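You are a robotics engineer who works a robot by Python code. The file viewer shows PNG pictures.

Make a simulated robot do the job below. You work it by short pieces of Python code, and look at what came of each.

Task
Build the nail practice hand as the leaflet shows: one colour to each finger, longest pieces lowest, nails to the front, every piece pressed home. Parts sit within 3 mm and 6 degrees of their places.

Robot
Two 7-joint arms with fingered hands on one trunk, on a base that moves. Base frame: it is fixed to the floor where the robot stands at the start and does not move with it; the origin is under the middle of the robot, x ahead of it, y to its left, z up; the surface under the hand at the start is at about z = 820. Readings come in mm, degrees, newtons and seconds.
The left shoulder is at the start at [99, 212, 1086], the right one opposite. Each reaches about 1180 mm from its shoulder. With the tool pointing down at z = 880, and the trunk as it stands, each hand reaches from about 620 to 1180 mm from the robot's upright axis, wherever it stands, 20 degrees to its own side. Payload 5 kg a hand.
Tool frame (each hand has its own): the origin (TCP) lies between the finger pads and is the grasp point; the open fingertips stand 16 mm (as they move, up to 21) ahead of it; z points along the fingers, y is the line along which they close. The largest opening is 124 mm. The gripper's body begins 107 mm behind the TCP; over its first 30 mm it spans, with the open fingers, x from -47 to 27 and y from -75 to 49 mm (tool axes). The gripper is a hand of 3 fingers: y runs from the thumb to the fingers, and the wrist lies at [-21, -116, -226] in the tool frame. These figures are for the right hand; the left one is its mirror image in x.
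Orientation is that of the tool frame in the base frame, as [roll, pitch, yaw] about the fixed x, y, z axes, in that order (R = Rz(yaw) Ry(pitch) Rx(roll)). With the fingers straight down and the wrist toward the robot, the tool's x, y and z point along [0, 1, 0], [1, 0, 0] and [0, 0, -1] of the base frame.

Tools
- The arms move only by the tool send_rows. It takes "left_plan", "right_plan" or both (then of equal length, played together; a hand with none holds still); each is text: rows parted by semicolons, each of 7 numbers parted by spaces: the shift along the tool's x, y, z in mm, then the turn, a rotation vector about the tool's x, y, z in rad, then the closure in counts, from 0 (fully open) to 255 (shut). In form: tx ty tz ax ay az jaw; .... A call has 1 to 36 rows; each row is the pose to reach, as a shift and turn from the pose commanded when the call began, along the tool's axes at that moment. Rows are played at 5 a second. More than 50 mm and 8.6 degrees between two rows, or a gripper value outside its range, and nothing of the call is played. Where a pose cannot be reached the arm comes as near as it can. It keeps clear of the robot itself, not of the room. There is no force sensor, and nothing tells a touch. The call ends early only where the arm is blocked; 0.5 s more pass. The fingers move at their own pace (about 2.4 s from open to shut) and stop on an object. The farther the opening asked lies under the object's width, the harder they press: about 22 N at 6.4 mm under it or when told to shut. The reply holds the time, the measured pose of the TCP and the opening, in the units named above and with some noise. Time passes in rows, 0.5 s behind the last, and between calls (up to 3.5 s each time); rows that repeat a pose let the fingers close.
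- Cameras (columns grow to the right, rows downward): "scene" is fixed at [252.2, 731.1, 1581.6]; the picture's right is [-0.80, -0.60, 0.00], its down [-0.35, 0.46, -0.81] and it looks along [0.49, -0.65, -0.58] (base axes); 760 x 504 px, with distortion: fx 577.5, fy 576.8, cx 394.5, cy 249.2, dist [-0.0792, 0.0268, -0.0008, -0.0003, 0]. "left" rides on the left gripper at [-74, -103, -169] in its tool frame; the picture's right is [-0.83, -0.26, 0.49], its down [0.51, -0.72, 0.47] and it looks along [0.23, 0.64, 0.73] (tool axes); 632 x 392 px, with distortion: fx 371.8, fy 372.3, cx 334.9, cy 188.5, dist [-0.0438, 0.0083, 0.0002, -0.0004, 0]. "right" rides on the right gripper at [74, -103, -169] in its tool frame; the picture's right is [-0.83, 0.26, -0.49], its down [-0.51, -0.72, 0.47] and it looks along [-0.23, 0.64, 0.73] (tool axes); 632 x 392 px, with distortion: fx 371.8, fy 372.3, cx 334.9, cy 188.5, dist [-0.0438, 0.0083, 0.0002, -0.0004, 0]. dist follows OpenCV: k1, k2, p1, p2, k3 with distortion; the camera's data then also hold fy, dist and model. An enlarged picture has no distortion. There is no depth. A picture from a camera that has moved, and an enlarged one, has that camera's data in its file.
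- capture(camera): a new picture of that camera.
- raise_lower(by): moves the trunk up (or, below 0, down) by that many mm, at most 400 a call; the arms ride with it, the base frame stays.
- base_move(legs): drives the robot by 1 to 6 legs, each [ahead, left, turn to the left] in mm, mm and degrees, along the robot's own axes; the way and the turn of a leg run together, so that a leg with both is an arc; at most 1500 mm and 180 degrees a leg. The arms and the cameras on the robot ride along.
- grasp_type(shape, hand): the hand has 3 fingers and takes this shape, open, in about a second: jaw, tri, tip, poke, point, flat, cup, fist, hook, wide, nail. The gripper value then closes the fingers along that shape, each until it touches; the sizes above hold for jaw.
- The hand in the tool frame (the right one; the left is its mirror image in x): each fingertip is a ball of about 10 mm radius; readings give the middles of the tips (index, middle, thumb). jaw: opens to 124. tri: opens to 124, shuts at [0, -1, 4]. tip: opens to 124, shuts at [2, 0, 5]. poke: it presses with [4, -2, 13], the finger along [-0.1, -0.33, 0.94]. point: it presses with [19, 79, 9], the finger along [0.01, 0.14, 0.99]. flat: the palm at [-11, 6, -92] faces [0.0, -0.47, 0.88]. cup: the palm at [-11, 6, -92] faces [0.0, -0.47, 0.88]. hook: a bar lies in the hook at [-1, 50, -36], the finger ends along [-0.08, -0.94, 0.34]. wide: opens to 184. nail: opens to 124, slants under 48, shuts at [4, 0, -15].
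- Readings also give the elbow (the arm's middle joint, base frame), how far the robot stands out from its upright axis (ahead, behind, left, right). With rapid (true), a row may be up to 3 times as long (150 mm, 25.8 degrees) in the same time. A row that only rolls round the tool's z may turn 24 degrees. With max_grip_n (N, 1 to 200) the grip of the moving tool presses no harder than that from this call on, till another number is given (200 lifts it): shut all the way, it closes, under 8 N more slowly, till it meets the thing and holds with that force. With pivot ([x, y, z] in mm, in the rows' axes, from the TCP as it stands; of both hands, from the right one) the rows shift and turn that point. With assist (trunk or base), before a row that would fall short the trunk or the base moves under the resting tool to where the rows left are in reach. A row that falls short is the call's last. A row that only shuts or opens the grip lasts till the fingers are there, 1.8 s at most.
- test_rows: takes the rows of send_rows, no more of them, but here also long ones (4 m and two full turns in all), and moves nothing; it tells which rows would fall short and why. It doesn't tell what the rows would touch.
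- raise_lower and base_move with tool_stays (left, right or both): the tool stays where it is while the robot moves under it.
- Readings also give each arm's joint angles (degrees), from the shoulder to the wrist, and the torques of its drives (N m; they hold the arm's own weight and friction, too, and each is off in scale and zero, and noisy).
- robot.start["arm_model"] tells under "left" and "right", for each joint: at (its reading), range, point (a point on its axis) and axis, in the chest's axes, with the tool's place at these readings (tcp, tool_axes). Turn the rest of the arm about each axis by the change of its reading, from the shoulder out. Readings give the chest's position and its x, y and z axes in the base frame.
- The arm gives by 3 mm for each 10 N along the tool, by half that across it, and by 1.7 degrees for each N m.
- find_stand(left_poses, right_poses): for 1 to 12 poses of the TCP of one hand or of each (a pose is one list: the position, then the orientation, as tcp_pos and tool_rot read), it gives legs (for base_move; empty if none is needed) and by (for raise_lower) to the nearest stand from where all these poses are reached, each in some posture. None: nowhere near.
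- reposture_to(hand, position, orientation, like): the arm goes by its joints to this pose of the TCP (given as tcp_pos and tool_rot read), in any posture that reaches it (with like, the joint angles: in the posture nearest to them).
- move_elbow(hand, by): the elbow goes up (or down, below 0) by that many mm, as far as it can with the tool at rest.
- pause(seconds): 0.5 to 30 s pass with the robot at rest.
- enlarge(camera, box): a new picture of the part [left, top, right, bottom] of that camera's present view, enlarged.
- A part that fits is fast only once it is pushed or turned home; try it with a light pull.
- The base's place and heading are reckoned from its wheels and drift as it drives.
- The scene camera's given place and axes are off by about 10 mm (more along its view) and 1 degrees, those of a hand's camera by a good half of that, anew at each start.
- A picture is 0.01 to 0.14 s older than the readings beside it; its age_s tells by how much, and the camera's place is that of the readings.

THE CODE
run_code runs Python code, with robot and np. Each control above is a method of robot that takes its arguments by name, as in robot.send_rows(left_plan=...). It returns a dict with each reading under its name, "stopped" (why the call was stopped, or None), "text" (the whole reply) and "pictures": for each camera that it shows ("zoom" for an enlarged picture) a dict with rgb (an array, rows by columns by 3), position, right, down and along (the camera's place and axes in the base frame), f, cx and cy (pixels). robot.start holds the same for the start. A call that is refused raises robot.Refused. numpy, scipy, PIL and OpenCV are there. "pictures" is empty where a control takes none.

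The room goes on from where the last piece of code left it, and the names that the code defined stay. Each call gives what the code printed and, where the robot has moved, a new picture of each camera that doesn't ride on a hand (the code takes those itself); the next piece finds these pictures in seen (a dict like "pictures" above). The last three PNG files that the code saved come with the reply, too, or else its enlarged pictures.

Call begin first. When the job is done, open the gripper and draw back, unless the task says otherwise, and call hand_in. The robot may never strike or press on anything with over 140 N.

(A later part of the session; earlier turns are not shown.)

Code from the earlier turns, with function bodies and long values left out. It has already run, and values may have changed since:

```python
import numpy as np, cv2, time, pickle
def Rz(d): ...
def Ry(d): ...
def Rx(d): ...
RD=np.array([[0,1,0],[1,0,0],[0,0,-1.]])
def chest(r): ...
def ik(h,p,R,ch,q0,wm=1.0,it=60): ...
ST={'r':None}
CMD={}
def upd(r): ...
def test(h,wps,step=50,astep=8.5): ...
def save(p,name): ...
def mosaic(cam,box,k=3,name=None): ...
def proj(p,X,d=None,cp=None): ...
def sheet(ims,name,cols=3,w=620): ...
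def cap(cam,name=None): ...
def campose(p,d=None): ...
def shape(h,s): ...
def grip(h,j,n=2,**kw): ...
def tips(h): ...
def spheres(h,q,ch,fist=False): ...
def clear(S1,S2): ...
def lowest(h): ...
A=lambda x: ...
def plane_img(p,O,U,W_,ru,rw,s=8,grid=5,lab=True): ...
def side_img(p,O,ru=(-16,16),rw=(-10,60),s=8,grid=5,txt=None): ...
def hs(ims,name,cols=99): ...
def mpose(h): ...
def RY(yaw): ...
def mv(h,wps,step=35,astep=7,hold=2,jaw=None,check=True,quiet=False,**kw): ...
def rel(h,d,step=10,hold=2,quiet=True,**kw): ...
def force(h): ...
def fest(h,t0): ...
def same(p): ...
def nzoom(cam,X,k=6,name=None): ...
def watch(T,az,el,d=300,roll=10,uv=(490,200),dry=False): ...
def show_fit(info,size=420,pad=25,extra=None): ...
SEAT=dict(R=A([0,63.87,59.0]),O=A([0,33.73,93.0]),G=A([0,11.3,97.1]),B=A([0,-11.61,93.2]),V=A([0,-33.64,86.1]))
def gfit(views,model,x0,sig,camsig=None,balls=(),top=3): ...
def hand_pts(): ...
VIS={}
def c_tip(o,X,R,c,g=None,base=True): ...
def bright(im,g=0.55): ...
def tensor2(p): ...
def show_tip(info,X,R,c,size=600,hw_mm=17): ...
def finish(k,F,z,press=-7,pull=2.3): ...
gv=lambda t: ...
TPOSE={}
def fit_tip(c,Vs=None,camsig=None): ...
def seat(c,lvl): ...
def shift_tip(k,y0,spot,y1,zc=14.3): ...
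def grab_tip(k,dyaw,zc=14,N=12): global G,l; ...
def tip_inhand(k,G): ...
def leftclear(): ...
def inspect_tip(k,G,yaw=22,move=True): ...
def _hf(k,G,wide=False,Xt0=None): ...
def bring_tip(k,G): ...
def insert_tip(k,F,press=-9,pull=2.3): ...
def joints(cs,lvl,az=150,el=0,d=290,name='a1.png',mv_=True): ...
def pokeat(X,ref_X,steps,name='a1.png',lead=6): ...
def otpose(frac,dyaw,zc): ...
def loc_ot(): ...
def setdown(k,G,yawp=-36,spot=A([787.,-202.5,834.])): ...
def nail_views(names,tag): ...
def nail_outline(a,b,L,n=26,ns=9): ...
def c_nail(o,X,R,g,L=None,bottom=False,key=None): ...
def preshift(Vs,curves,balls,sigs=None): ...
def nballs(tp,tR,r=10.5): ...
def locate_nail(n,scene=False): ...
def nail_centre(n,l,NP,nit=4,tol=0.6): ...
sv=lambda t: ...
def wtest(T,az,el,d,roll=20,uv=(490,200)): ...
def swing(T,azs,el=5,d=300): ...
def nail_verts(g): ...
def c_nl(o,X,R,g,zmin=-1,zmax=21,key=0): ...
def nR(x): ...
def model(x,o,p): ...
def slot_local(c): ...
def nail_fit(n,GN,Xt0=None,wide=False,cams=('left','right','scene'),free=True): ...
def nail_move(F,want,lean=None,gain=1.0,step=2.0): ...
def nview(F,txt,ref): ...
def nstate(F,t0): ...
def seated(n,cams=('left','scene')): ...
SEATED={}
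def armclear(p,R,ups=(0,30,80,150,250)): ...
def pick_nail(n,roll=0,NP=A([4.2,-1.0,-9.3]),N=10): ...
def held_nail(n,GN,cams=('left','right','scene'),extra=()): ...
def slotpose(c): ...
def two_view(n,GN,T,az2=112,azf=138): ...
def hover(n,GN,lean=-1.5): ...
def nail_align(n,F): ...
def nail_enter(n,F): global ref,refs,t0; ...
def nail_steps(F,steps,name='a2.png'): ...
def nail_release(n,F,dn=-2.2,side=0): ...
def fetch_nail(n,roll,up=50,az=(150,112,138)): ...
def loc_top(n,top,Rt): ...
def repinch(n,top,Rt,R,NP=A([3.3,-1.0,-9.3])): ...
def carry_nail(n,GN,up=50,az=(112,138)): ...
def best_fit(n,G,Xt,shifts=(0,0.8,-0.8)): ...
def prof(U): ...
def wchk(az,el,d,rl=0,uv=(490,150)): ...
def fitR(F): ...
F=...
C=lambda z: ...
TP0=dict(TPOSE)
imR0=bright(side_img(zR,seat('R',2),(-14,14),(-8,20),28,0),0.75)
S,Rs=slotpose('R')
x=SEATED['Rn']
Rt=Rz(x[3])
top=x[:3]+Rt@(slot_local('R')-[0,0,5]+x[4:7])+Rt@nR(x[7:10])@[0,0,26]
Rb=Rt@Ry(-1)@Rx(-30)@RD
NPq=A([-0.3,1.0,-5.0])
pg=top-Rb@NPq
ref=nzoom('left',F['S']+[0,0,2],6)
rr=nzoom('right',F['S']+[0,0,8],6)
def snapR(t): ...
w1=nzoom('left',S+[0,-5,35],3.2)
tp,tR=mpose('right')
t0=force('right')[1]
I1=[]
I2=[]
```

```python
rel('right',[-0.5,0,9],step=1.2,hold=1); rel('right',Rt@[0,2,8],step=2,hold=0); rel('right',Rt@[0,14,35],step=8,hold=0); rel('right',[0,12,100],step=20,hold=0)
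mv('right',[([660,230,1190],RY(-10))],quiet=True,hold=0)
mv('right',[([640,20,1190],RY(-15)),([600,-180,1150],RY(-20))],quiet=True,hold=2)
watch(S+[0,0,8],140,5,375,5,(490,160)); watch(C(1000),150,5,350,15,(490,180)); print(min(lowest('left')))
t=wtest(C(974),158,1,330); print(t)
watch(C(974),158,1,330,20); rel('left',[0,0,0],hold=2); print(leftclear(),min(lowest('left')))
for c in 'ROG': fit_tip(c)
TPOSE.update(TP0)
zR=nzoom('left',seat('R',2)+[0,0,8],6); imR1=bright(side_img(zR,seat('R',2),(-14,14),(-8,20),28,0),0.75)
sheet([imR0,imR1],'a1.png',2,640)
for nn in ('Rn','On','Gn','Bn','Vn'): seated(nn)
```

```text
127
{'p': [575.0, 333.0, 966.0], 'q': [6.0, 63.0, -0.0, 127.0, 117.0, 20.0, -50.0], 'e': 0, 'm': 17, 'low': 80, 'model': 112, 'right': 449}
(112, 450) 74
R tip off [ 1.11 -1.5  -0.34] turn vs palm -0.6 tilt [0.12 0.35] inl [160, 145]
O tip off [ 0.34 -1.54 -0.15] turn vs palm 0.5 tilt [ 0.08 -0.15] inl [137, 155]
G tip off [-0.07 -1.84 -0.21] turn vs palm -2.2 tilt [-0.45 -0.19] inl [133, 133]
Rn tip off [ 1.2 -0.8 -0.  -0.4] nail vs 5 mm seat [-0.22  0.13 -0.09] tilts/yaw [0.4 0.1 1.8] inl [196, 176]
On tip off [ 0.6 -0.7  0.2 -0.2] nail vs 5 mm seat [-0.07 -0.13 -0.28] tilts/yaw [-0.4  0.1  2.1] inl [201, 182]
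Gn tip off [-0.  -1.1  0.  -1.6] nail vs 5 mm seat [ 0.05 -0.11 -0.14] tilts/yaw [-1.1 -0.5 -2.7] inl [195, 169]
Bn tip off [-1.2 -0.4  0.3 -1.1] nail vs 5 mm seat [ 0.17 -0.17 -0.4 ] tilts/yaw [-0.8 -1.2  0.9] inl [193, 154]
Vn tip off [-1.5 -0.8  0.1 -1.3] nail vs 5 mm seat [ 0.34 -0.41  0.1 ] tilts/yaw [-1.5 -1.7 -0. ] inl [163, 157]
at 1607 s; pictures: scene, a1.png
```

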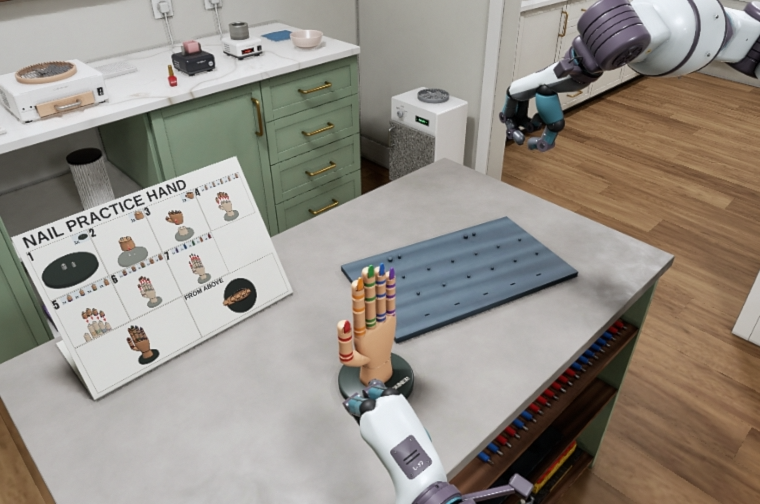

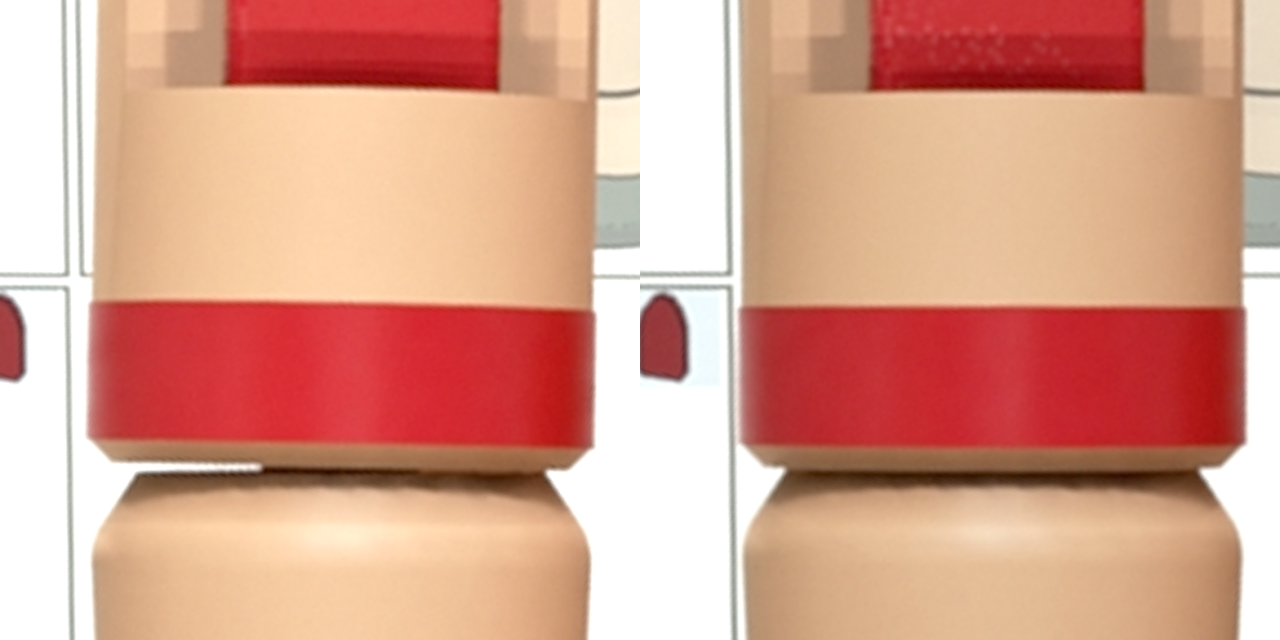

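```python
watch(C(1010),152,6,360,20); watch(C(1030),135,8,400,20); print(leftclear(),min(lowest('left')))
Rv=Rz(-10)@Ry(18)@RD; camp=A([664,192,1350.]); pv=camp-Rv@A([74,-103,-169.]); print(pv,test('right',[([640,20,1190],RY(-15)),(pv,Rv)])[:40])
mv('right',[([650,20,1190],Rv),(pv,Rv)],quiet=True,hold=3); print(leftclear())
pr=cap('right'); uv=proj(pr,A([667,198,1050.])); print(uv)
m=mosaic('right',[max(0,uv[0]-95),max(0,uv[1]-60),min(632,uv[0]+95),min(392,uv[1]+60)],6); save(bright(m['rgb'],0.8),'a1.png')
res={}
for nn in ('Rn','On','Gn','Bn','Vn'):
    seated(nn,cams=('left','right','scene')); res[nn]=SEATED[nn]
Pc=A([res[k][:2] for k in ('Rn','On','Gn','Bn','Vn')]); Ls=A([SEAT[c][:2] for c in 'ROGBV'])
a=Pc-Pc.mean(0); b=Ls-Ls.mean(0); yw=np.degrees(np.arctan2((b[:,0]*a[:,1]-b[:,1]*a[:,0]).sum(),(a*b).sum())); print('row yaw %.1f'%yw,'residual',(a-b@Rz(yw)[:2,:2].T).round(1).tolist())
for k,x in res.items(): print(k,'tip turn %.1f'%(x[3]-yw),'nail turn %.1f'%(x[3]+x[9]-yw),'nail total angle %.1f'%np.linalg.norm([x[7],x[8],x[3]+x[9]-yw]))
```

```text
(177, 482) 89
[ 696.19  111.18 1157.44] every row is in reach
right fingertips a
(177, 274)
[184.99 257.87]
Rn tip off [ 0.2  0.1 -0.6 -0.4] nail vs 5 mm seat [-0.42  0.24 -0.09] tilts/yaw [0.5 0.4 0.5] inl [199, 152, 175]
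On tip off [ 0.8 -0.5 -0.2 -0.1] nail vs 5 mm seat [-0.09  0.14 -0.41] tilts/yaw [-0.  -0.   0.5] inl [177, 131, 180]
Gn tip off [-0.7 -0.1 -1.2 -1.2] nail vs 5 mm seat [ 0.18 -0.15 -0.4 ] tilts/yaw [-0.9 -0.9 -3.9] inl [177, 157, 164]
Bn tip off [-2.   0.8 -0.4 -1.2] nail vs 5 mm seat [-0.04  0.02 -0.62] tilts/yaw [ 0.3 -0.  -0.3] inl [161, 166, 159]
Vn tip off [-2.3  0.2 -0.6 -1.1] nail vs 5 mm seat [-0.1   0.11 -0.77] tilts/yaw [ 0.3  0.2 -2. ] inl [147, 168, 154]
row yaw -8.9 residual [[-0.3, 0.3], [0.6, -0.5], [-0.1, 0.2], [-0.0, 0.1], [-0.1, -0.0]]
Rn tip turn 0.9 nail turn 1.4 nail total angle 1.5
On tip turn 2.5 nail turn 3.0 nail total angle 3.0
Gn tip turn 0.1 nail turn -3.9 nail total angle 4.1
Bn tip turn -0.4 nail turn -0.8 nail total angle 0.8
Vn tip turn -0.4 nail turn -2.4 nail total angle 2.4
at 1612 s; pictures: scene, a1.png
```

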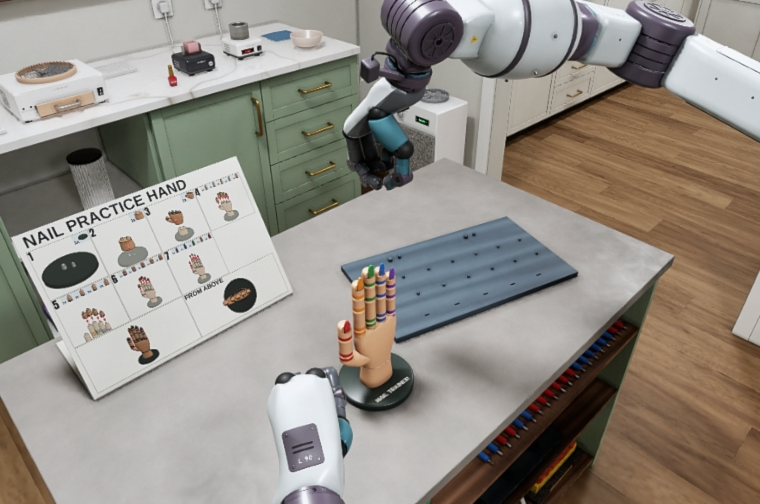

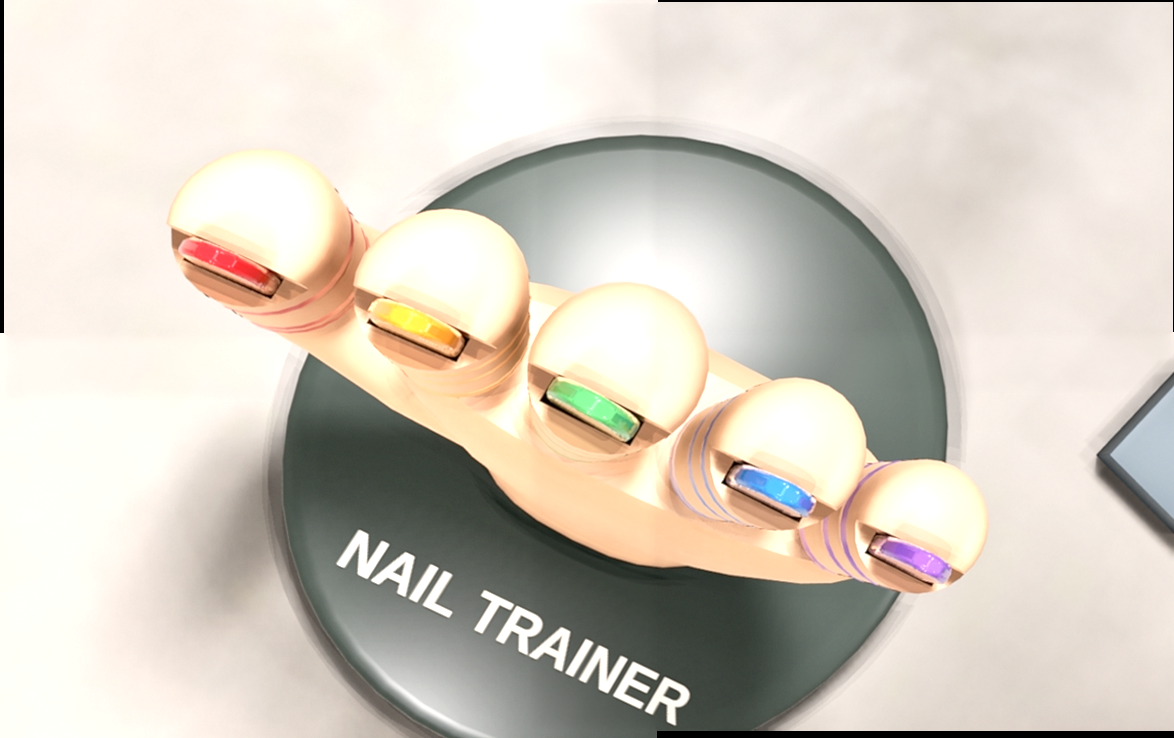

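```python
m['cp']=campose(m)
O=A([667,184,834.]); im=plane_img(m,O,Rz(yw)@[0,-1,0],Rz(yw)@[1,0,0],(-45,45),(-58,-22),16,0); save(im,'a1.png')
g=cv2.cvtColor(im,cv2.COLOR_RGB2GRAY); msk=(g>200)&(im[...,2]>190); ys,xs=np.nonzero(msk[120:420,150:1300]); xs=xs+150; ys=ys+120
best=min(((np.percentile(ys*np.cos(t)-xs*np.sin(t),99)-np.percentile(ys*np.cos(t)-xs*np.sin(t),1)),np.degrees(t)) for t in np.radians(np.arange(-6,6,0.1))); print('label slope vs finger row',best)
ims=[plane_img(m,A([*res[k][:2],res[k][2]+30]),Rz(yw)@[0,-1,0],Rz(yw)@[1,0,0],(-12,12),(-12,4),18,2,False) for k in res]; hs(ims,'a2.png',3)
```

```text
label slope vs finger row (np.float64(113.831466901709), np.float64(1.1999999999999744))
at 1612 s; pictures: a1.png, a2.png
```

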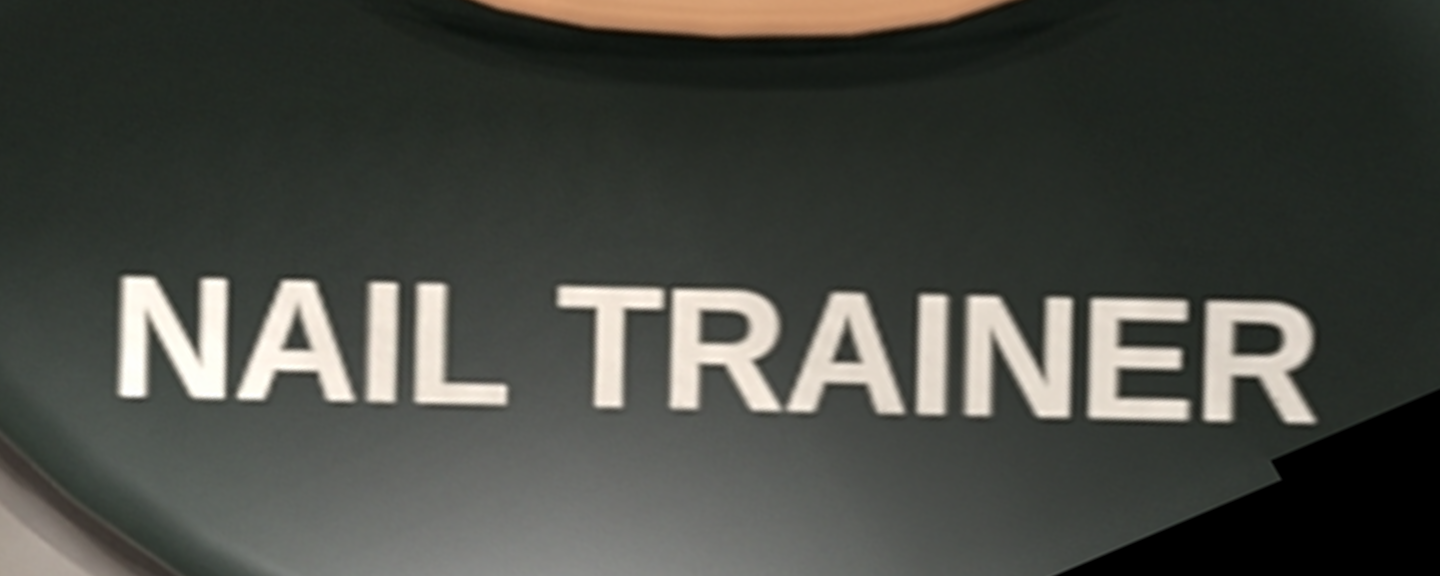

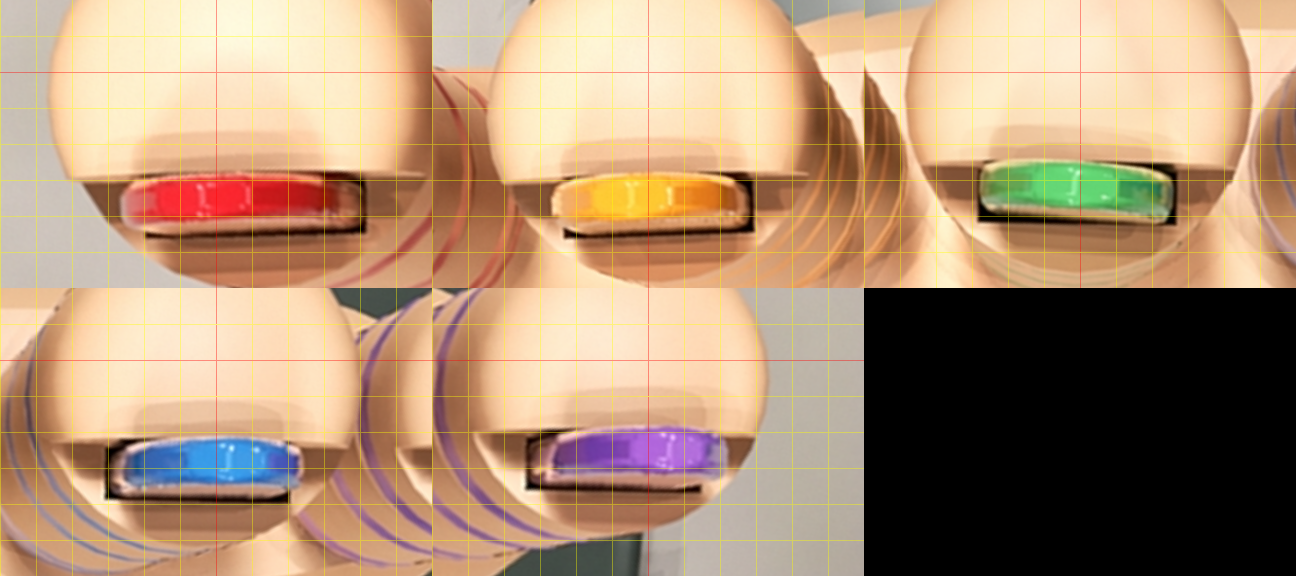

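```python
print({c:SEAT[c].round(1).tolist() for c in SEAT})
uv=proj(pr,A([667,184,830.])); mb=mosaic('right',[max(0,uv[0]-62),max(0,uv[1]-62),uv[0]+62,min(392,uv[1]+62)],4); mb['cp']=campose(mb)
zs=nzoom('scene',A([667,184,835.]),6); Vb=[mb,zs]
def circm(x,o,p):
    az=np.arctan2(o[1]-x[1],o[0]-x[0])
    if p['cam']=='right': th=np.linspace(0,2*np.pi,120,endpoint=False); z=828.
    else: th=np.radians(131)+np.radians(np.linspace(-80,80,60)); z=820.5
    return np.c_[x[0]+x[2]*np.cos(th),x[1]+x[2]*np.sin(th),z+0*th],np.c_[-np.sin(th),np.cos(th),0*th]
for V in ([mb],[zs]):
    xb,cov,info=gfit(V,circm,[666.5,184,62],[2,2,1.5 if V[0] is mb else 0.5],None,(),top=2); print(V[0]['cam'],xb,info[0]['inl'].sum())
    if V[0] is mb: xb0=xb; ims=show_fit(info,600)
    else: ims+=show_fit(info,600)
# tips from the same top picture (same camera error)
for k in res:
    c=k[0]; VIS.clear(); m['key']=0
    mod=lambda x,o,p:c_tip(o,x[:3],Rz(res[k][3]),c,base=False)
    xt,cov,info=gfit([m],mod,res[k][:3],[1,1,0.02],None,(),top=1)
    print(c,'in base axes',(Rz(-(yw-1.2))@A([*(xt[:2]-xb0[:2]),0]))[:2].round(1),'design',SEAT[c][:2].round(1))
sheet(ims,'a1.png',2,600)
```

```text
{'R': [0.0, 63.9, 59.0], 'O': [0.0, 33.7, 93.0], 'G': [0.0, 11.3, 97.1], 'B': [0.0, -11.6, 93.2], 'V': [0.0, -33.6, 86.1]}
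right [665.34 183.43  66.37] 103
scene [664.65 184.42  63.52] 39
R in base axes [-2.  64.5] design [ 0.  63.9]
O in base axes [-1.5 34.4] design [ 0.  33.7]
G in base axes [-0.6 12.1] design [ 0.  11.3]
B in base axes [ -0.3 -10.9] design [  0.  -11.6]
V in base axes [  0.5 -33.1] design [  0.  -33.6]
at 1612 s; pictures: a1.png
```

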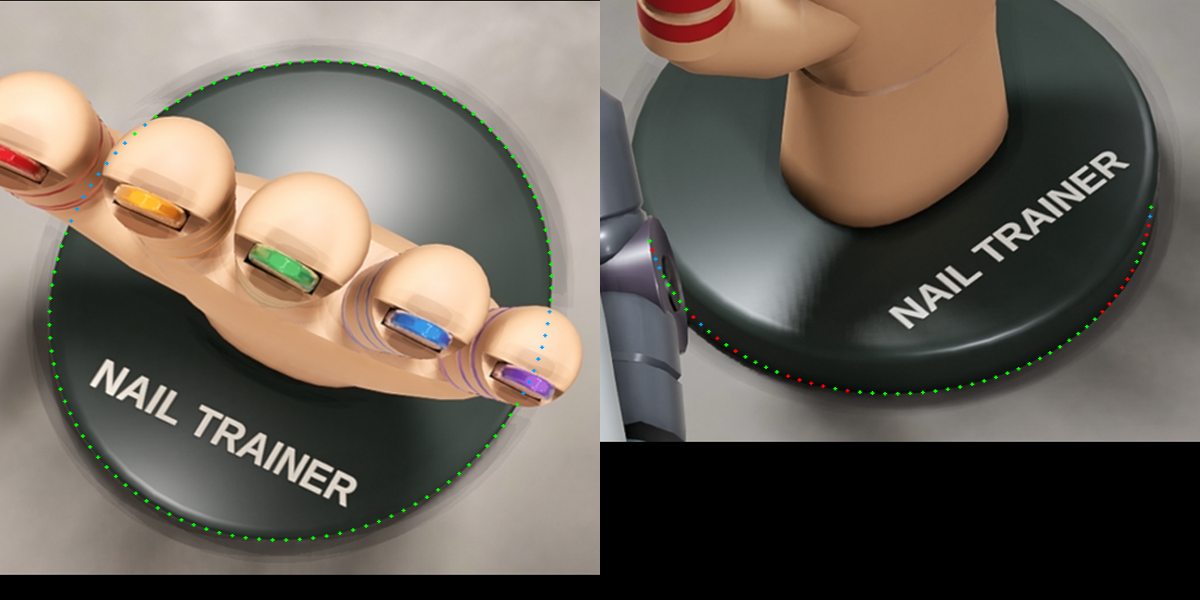

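```python
def topcheck():
    pr=cap('right'); uv=proj(pr,A([667,198,1000.])); 
    m=mosaic('right',[max(0,uv[0]-95),max(0,uv[1]-85),min(632,uv[0]+95),min(392,uv[1]+85)],5); m['cp']=campose(m); m['key']=0
    xb,cov,info=gfit([m],circm,[665.3,183.6,66.3],[1.5,1.5,0.7],None,(),top=2); nb=info[0]['inl'].sum()
    im=plane_img(m,A([xb[0],xb[1],834.]),Rz(-10.1)@[0,-1,0],Rz(-10.1)@[1,0,0],(-42,42),(-54,-37),16,0)
    g=cv2.cvtColor(im,cv2.COLOR_RGB2GRAY); ys,xs=np.nonzero(g>0.5*(np.percentile(g,97)+np.percentile(g,30)))
    t=min(((np.percentile(ys*np.cos(t)-xs*np.sin(t),98.5)-np.percentile(ys*np.cos(t)-xs*np.sin(t),1.5)),np.degrees(t)) for t in np.radians(np.arange(-4,4,0.05)))[1]
    yb=-10.1-t; out={}
    for k in res:
        c=k[0]; VIS.clear(); mod=lambda x,o,p:c_tip(o,x[:3],Rz(res[k][3]),c,base=False)
        xt,cov,info=gfit([m],mod,res[k][:3],[1,1,0.02],None,(),top=1)
        out[c]=((Rz(-yb)@A([*(xt[:2]-xb[:2]),0]))[:2]-SEAT[c][:2]).round(1).tolist()
    print('base',xb.round(1),nb,'yaw %.2f'%yb,out); return m
ims=[topcheck()['rgb']]
for yv in (-45,-80,15):
    Rv=Rz(yv)@Ry(18)@RD; pv=camp+[0,0,10]-Rv@A([74,-103,-169.])
    t=test('right',[(pv,Rv)]); q,e,mg=ik('right',pv,Rv,chest(ST['r']),ST['r']['right_joint angles'],it=60); Sr=spheres('right',q,chest(ST['r']))
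    cl=clear(spheres('left',ST['r']['left_joint angles'],chest(ST['r']),True),Sr); P=hand_pts(); cm=min(np.linalg.norm(P-c,axis=1).min()-r for c,r in Sr)
    print(yv,pv.round(),t[:22],round(cl),round(cm),round(mg))
    if t.startswith('every') and cl>70 and cm>45:
        mv('right',[(pv,Rv)],quiet=True,hold=4); ims.append(topcheck()['rgb'])
sheet(ims,'a1.png',4,480)
```

```text
base [665.3 183.4  66.4] 101 yaw -10.00 {'R': [-1.9, 0.6], 'O': [-1.3, 0.7], 'G': [-0.6, 0.8], 'B': [-0.2, 0.8], 'V': [0.5, 0.6]}
-45 [ 644.  107. 1167.] every row is in reach
 269 96 18
base [665.  183.5  66.4] 109 yaw -10.05 {'R': [-1.8, 0.8], 'O': [-1.2, 1.0], 'G': [-0.5, 0.8], 'B': [0.0, 0.9], 'V': [0.7, 0.6]}
-80 [ 599.  134. 1167.] every row is in reach
 234 100 13
base [665.1 182.4  66.3] 107 yaw -10.10 {'R': [-1.9, 0.6], 'O': [-1.4, 0.9], 'G': [-0.7, 1.0], 'B': [-0.1, 1.0], 'V': [0.5, 0.7]}
15 [ 727.  132. 1167.] every row is in reach
 273 97 30
base [665.  184.1  66.4] 103 yaw -10.00 {'R': [-1.8, 0.5], 'O': [-1.3, 0.7], 'G': [-0.7, 0.9], 'B': [-0.2, 0.3], 'V': [0.4, 0.5]}
at 1620 s; pictures: scene, a1.png
```

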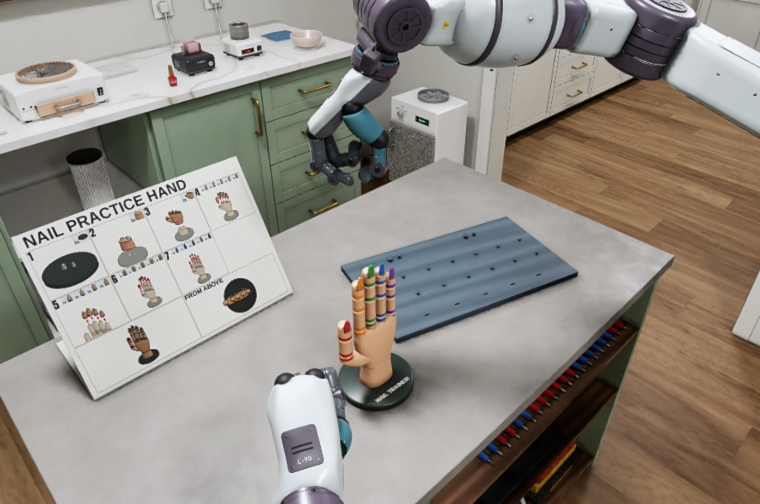

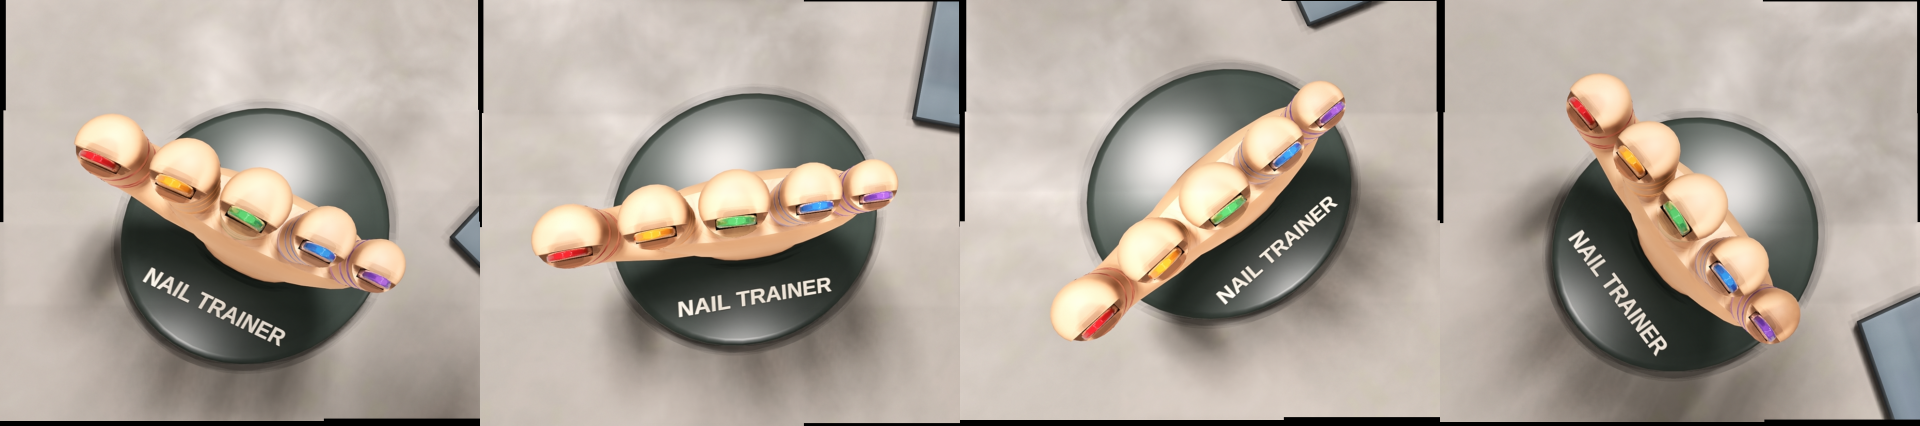

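```python
mv('right',[([660,40,1190],RY(-10)),([570,-260,1130],RY(-20))],quiet=True,hold=1)
print(CMD['left'][0]); mv('left',[(CMD['left'][0]+[-30,70,90],None)],quiet=True,step=20,hold=1)
shape('right','jaw'); shape('left','jaw'); r=upd(robot.pause(seconds=3))
print(r['left_grip_width'],r['right_grip_width'],leftclear(),min(lowest('left')),min(lowest('right')))
a=robot.start['pictures']['scene']['rgb']; b=cap('scene')['rgb']
save(np.hstack([a,b]),'a1.png')
save(mosaic('scene',[310,250,440,420],5),'a2.png')
```

```text
[ 587.31  407.41 1048.86]
123.0 117.7 (282, 593) 122 283
at 1631 s; pictures: scene, a1.png, a2.png
```

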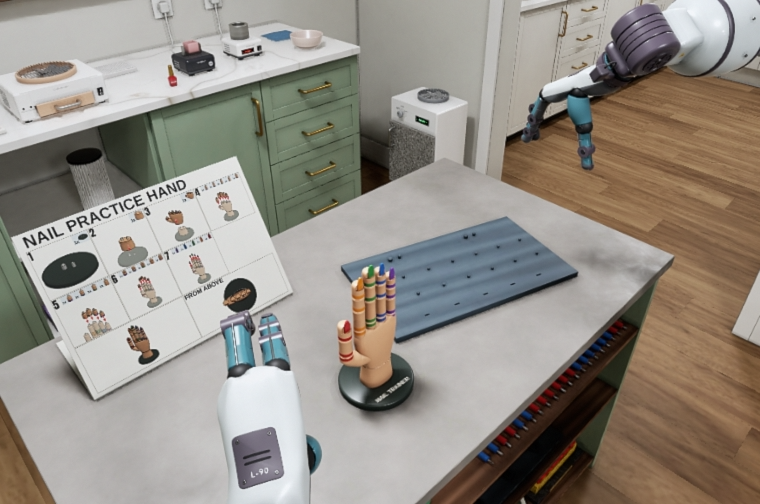

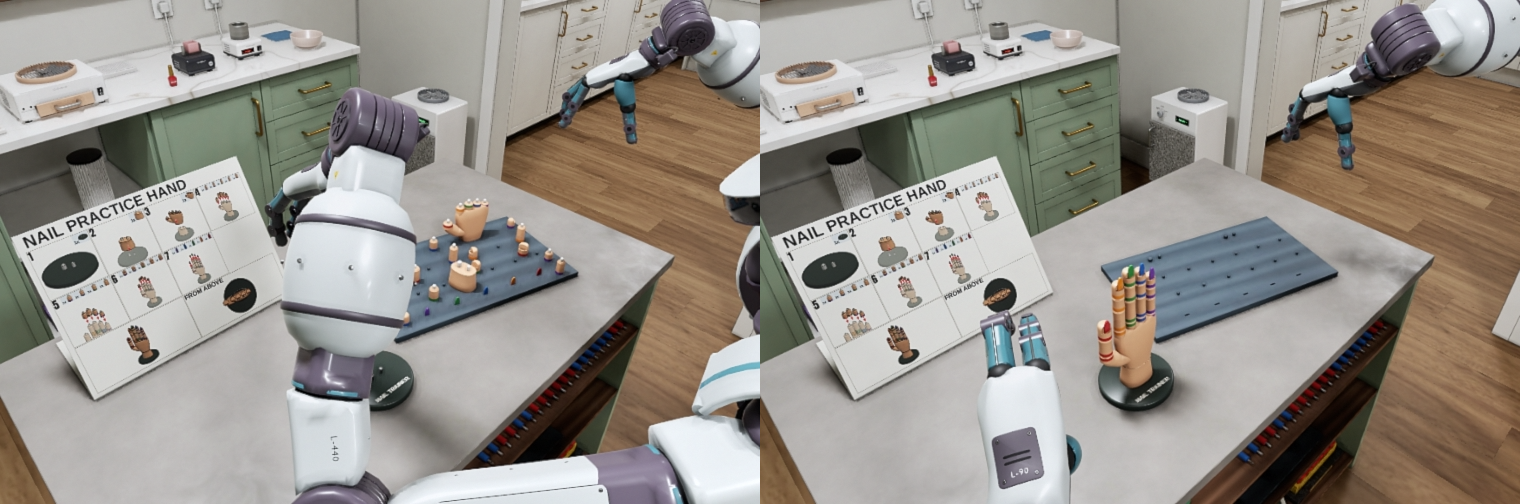

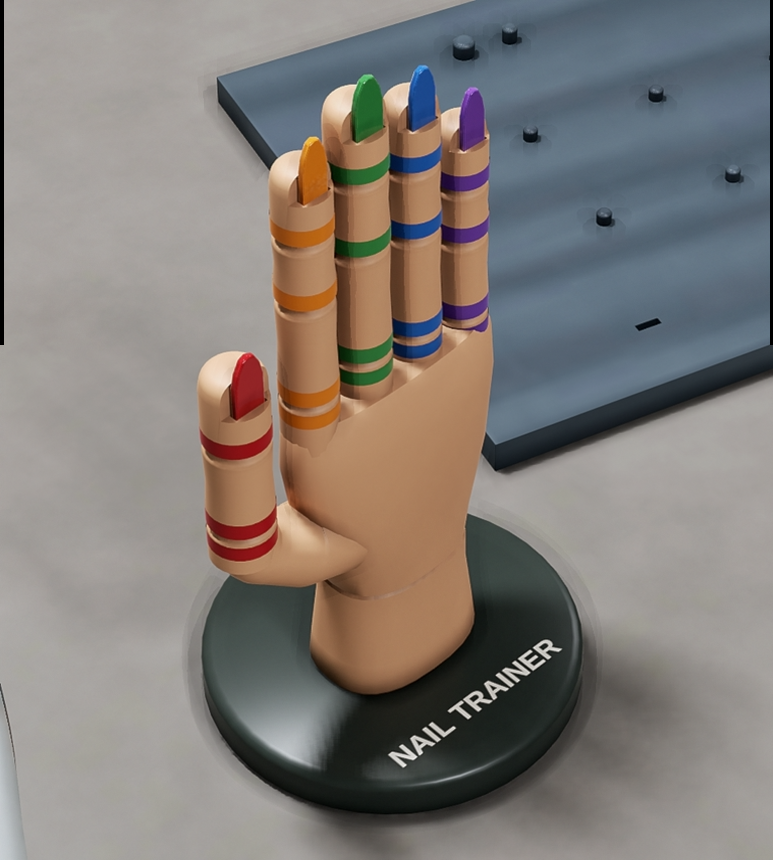

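Request:
hand_in()

```text
Handed in.
```

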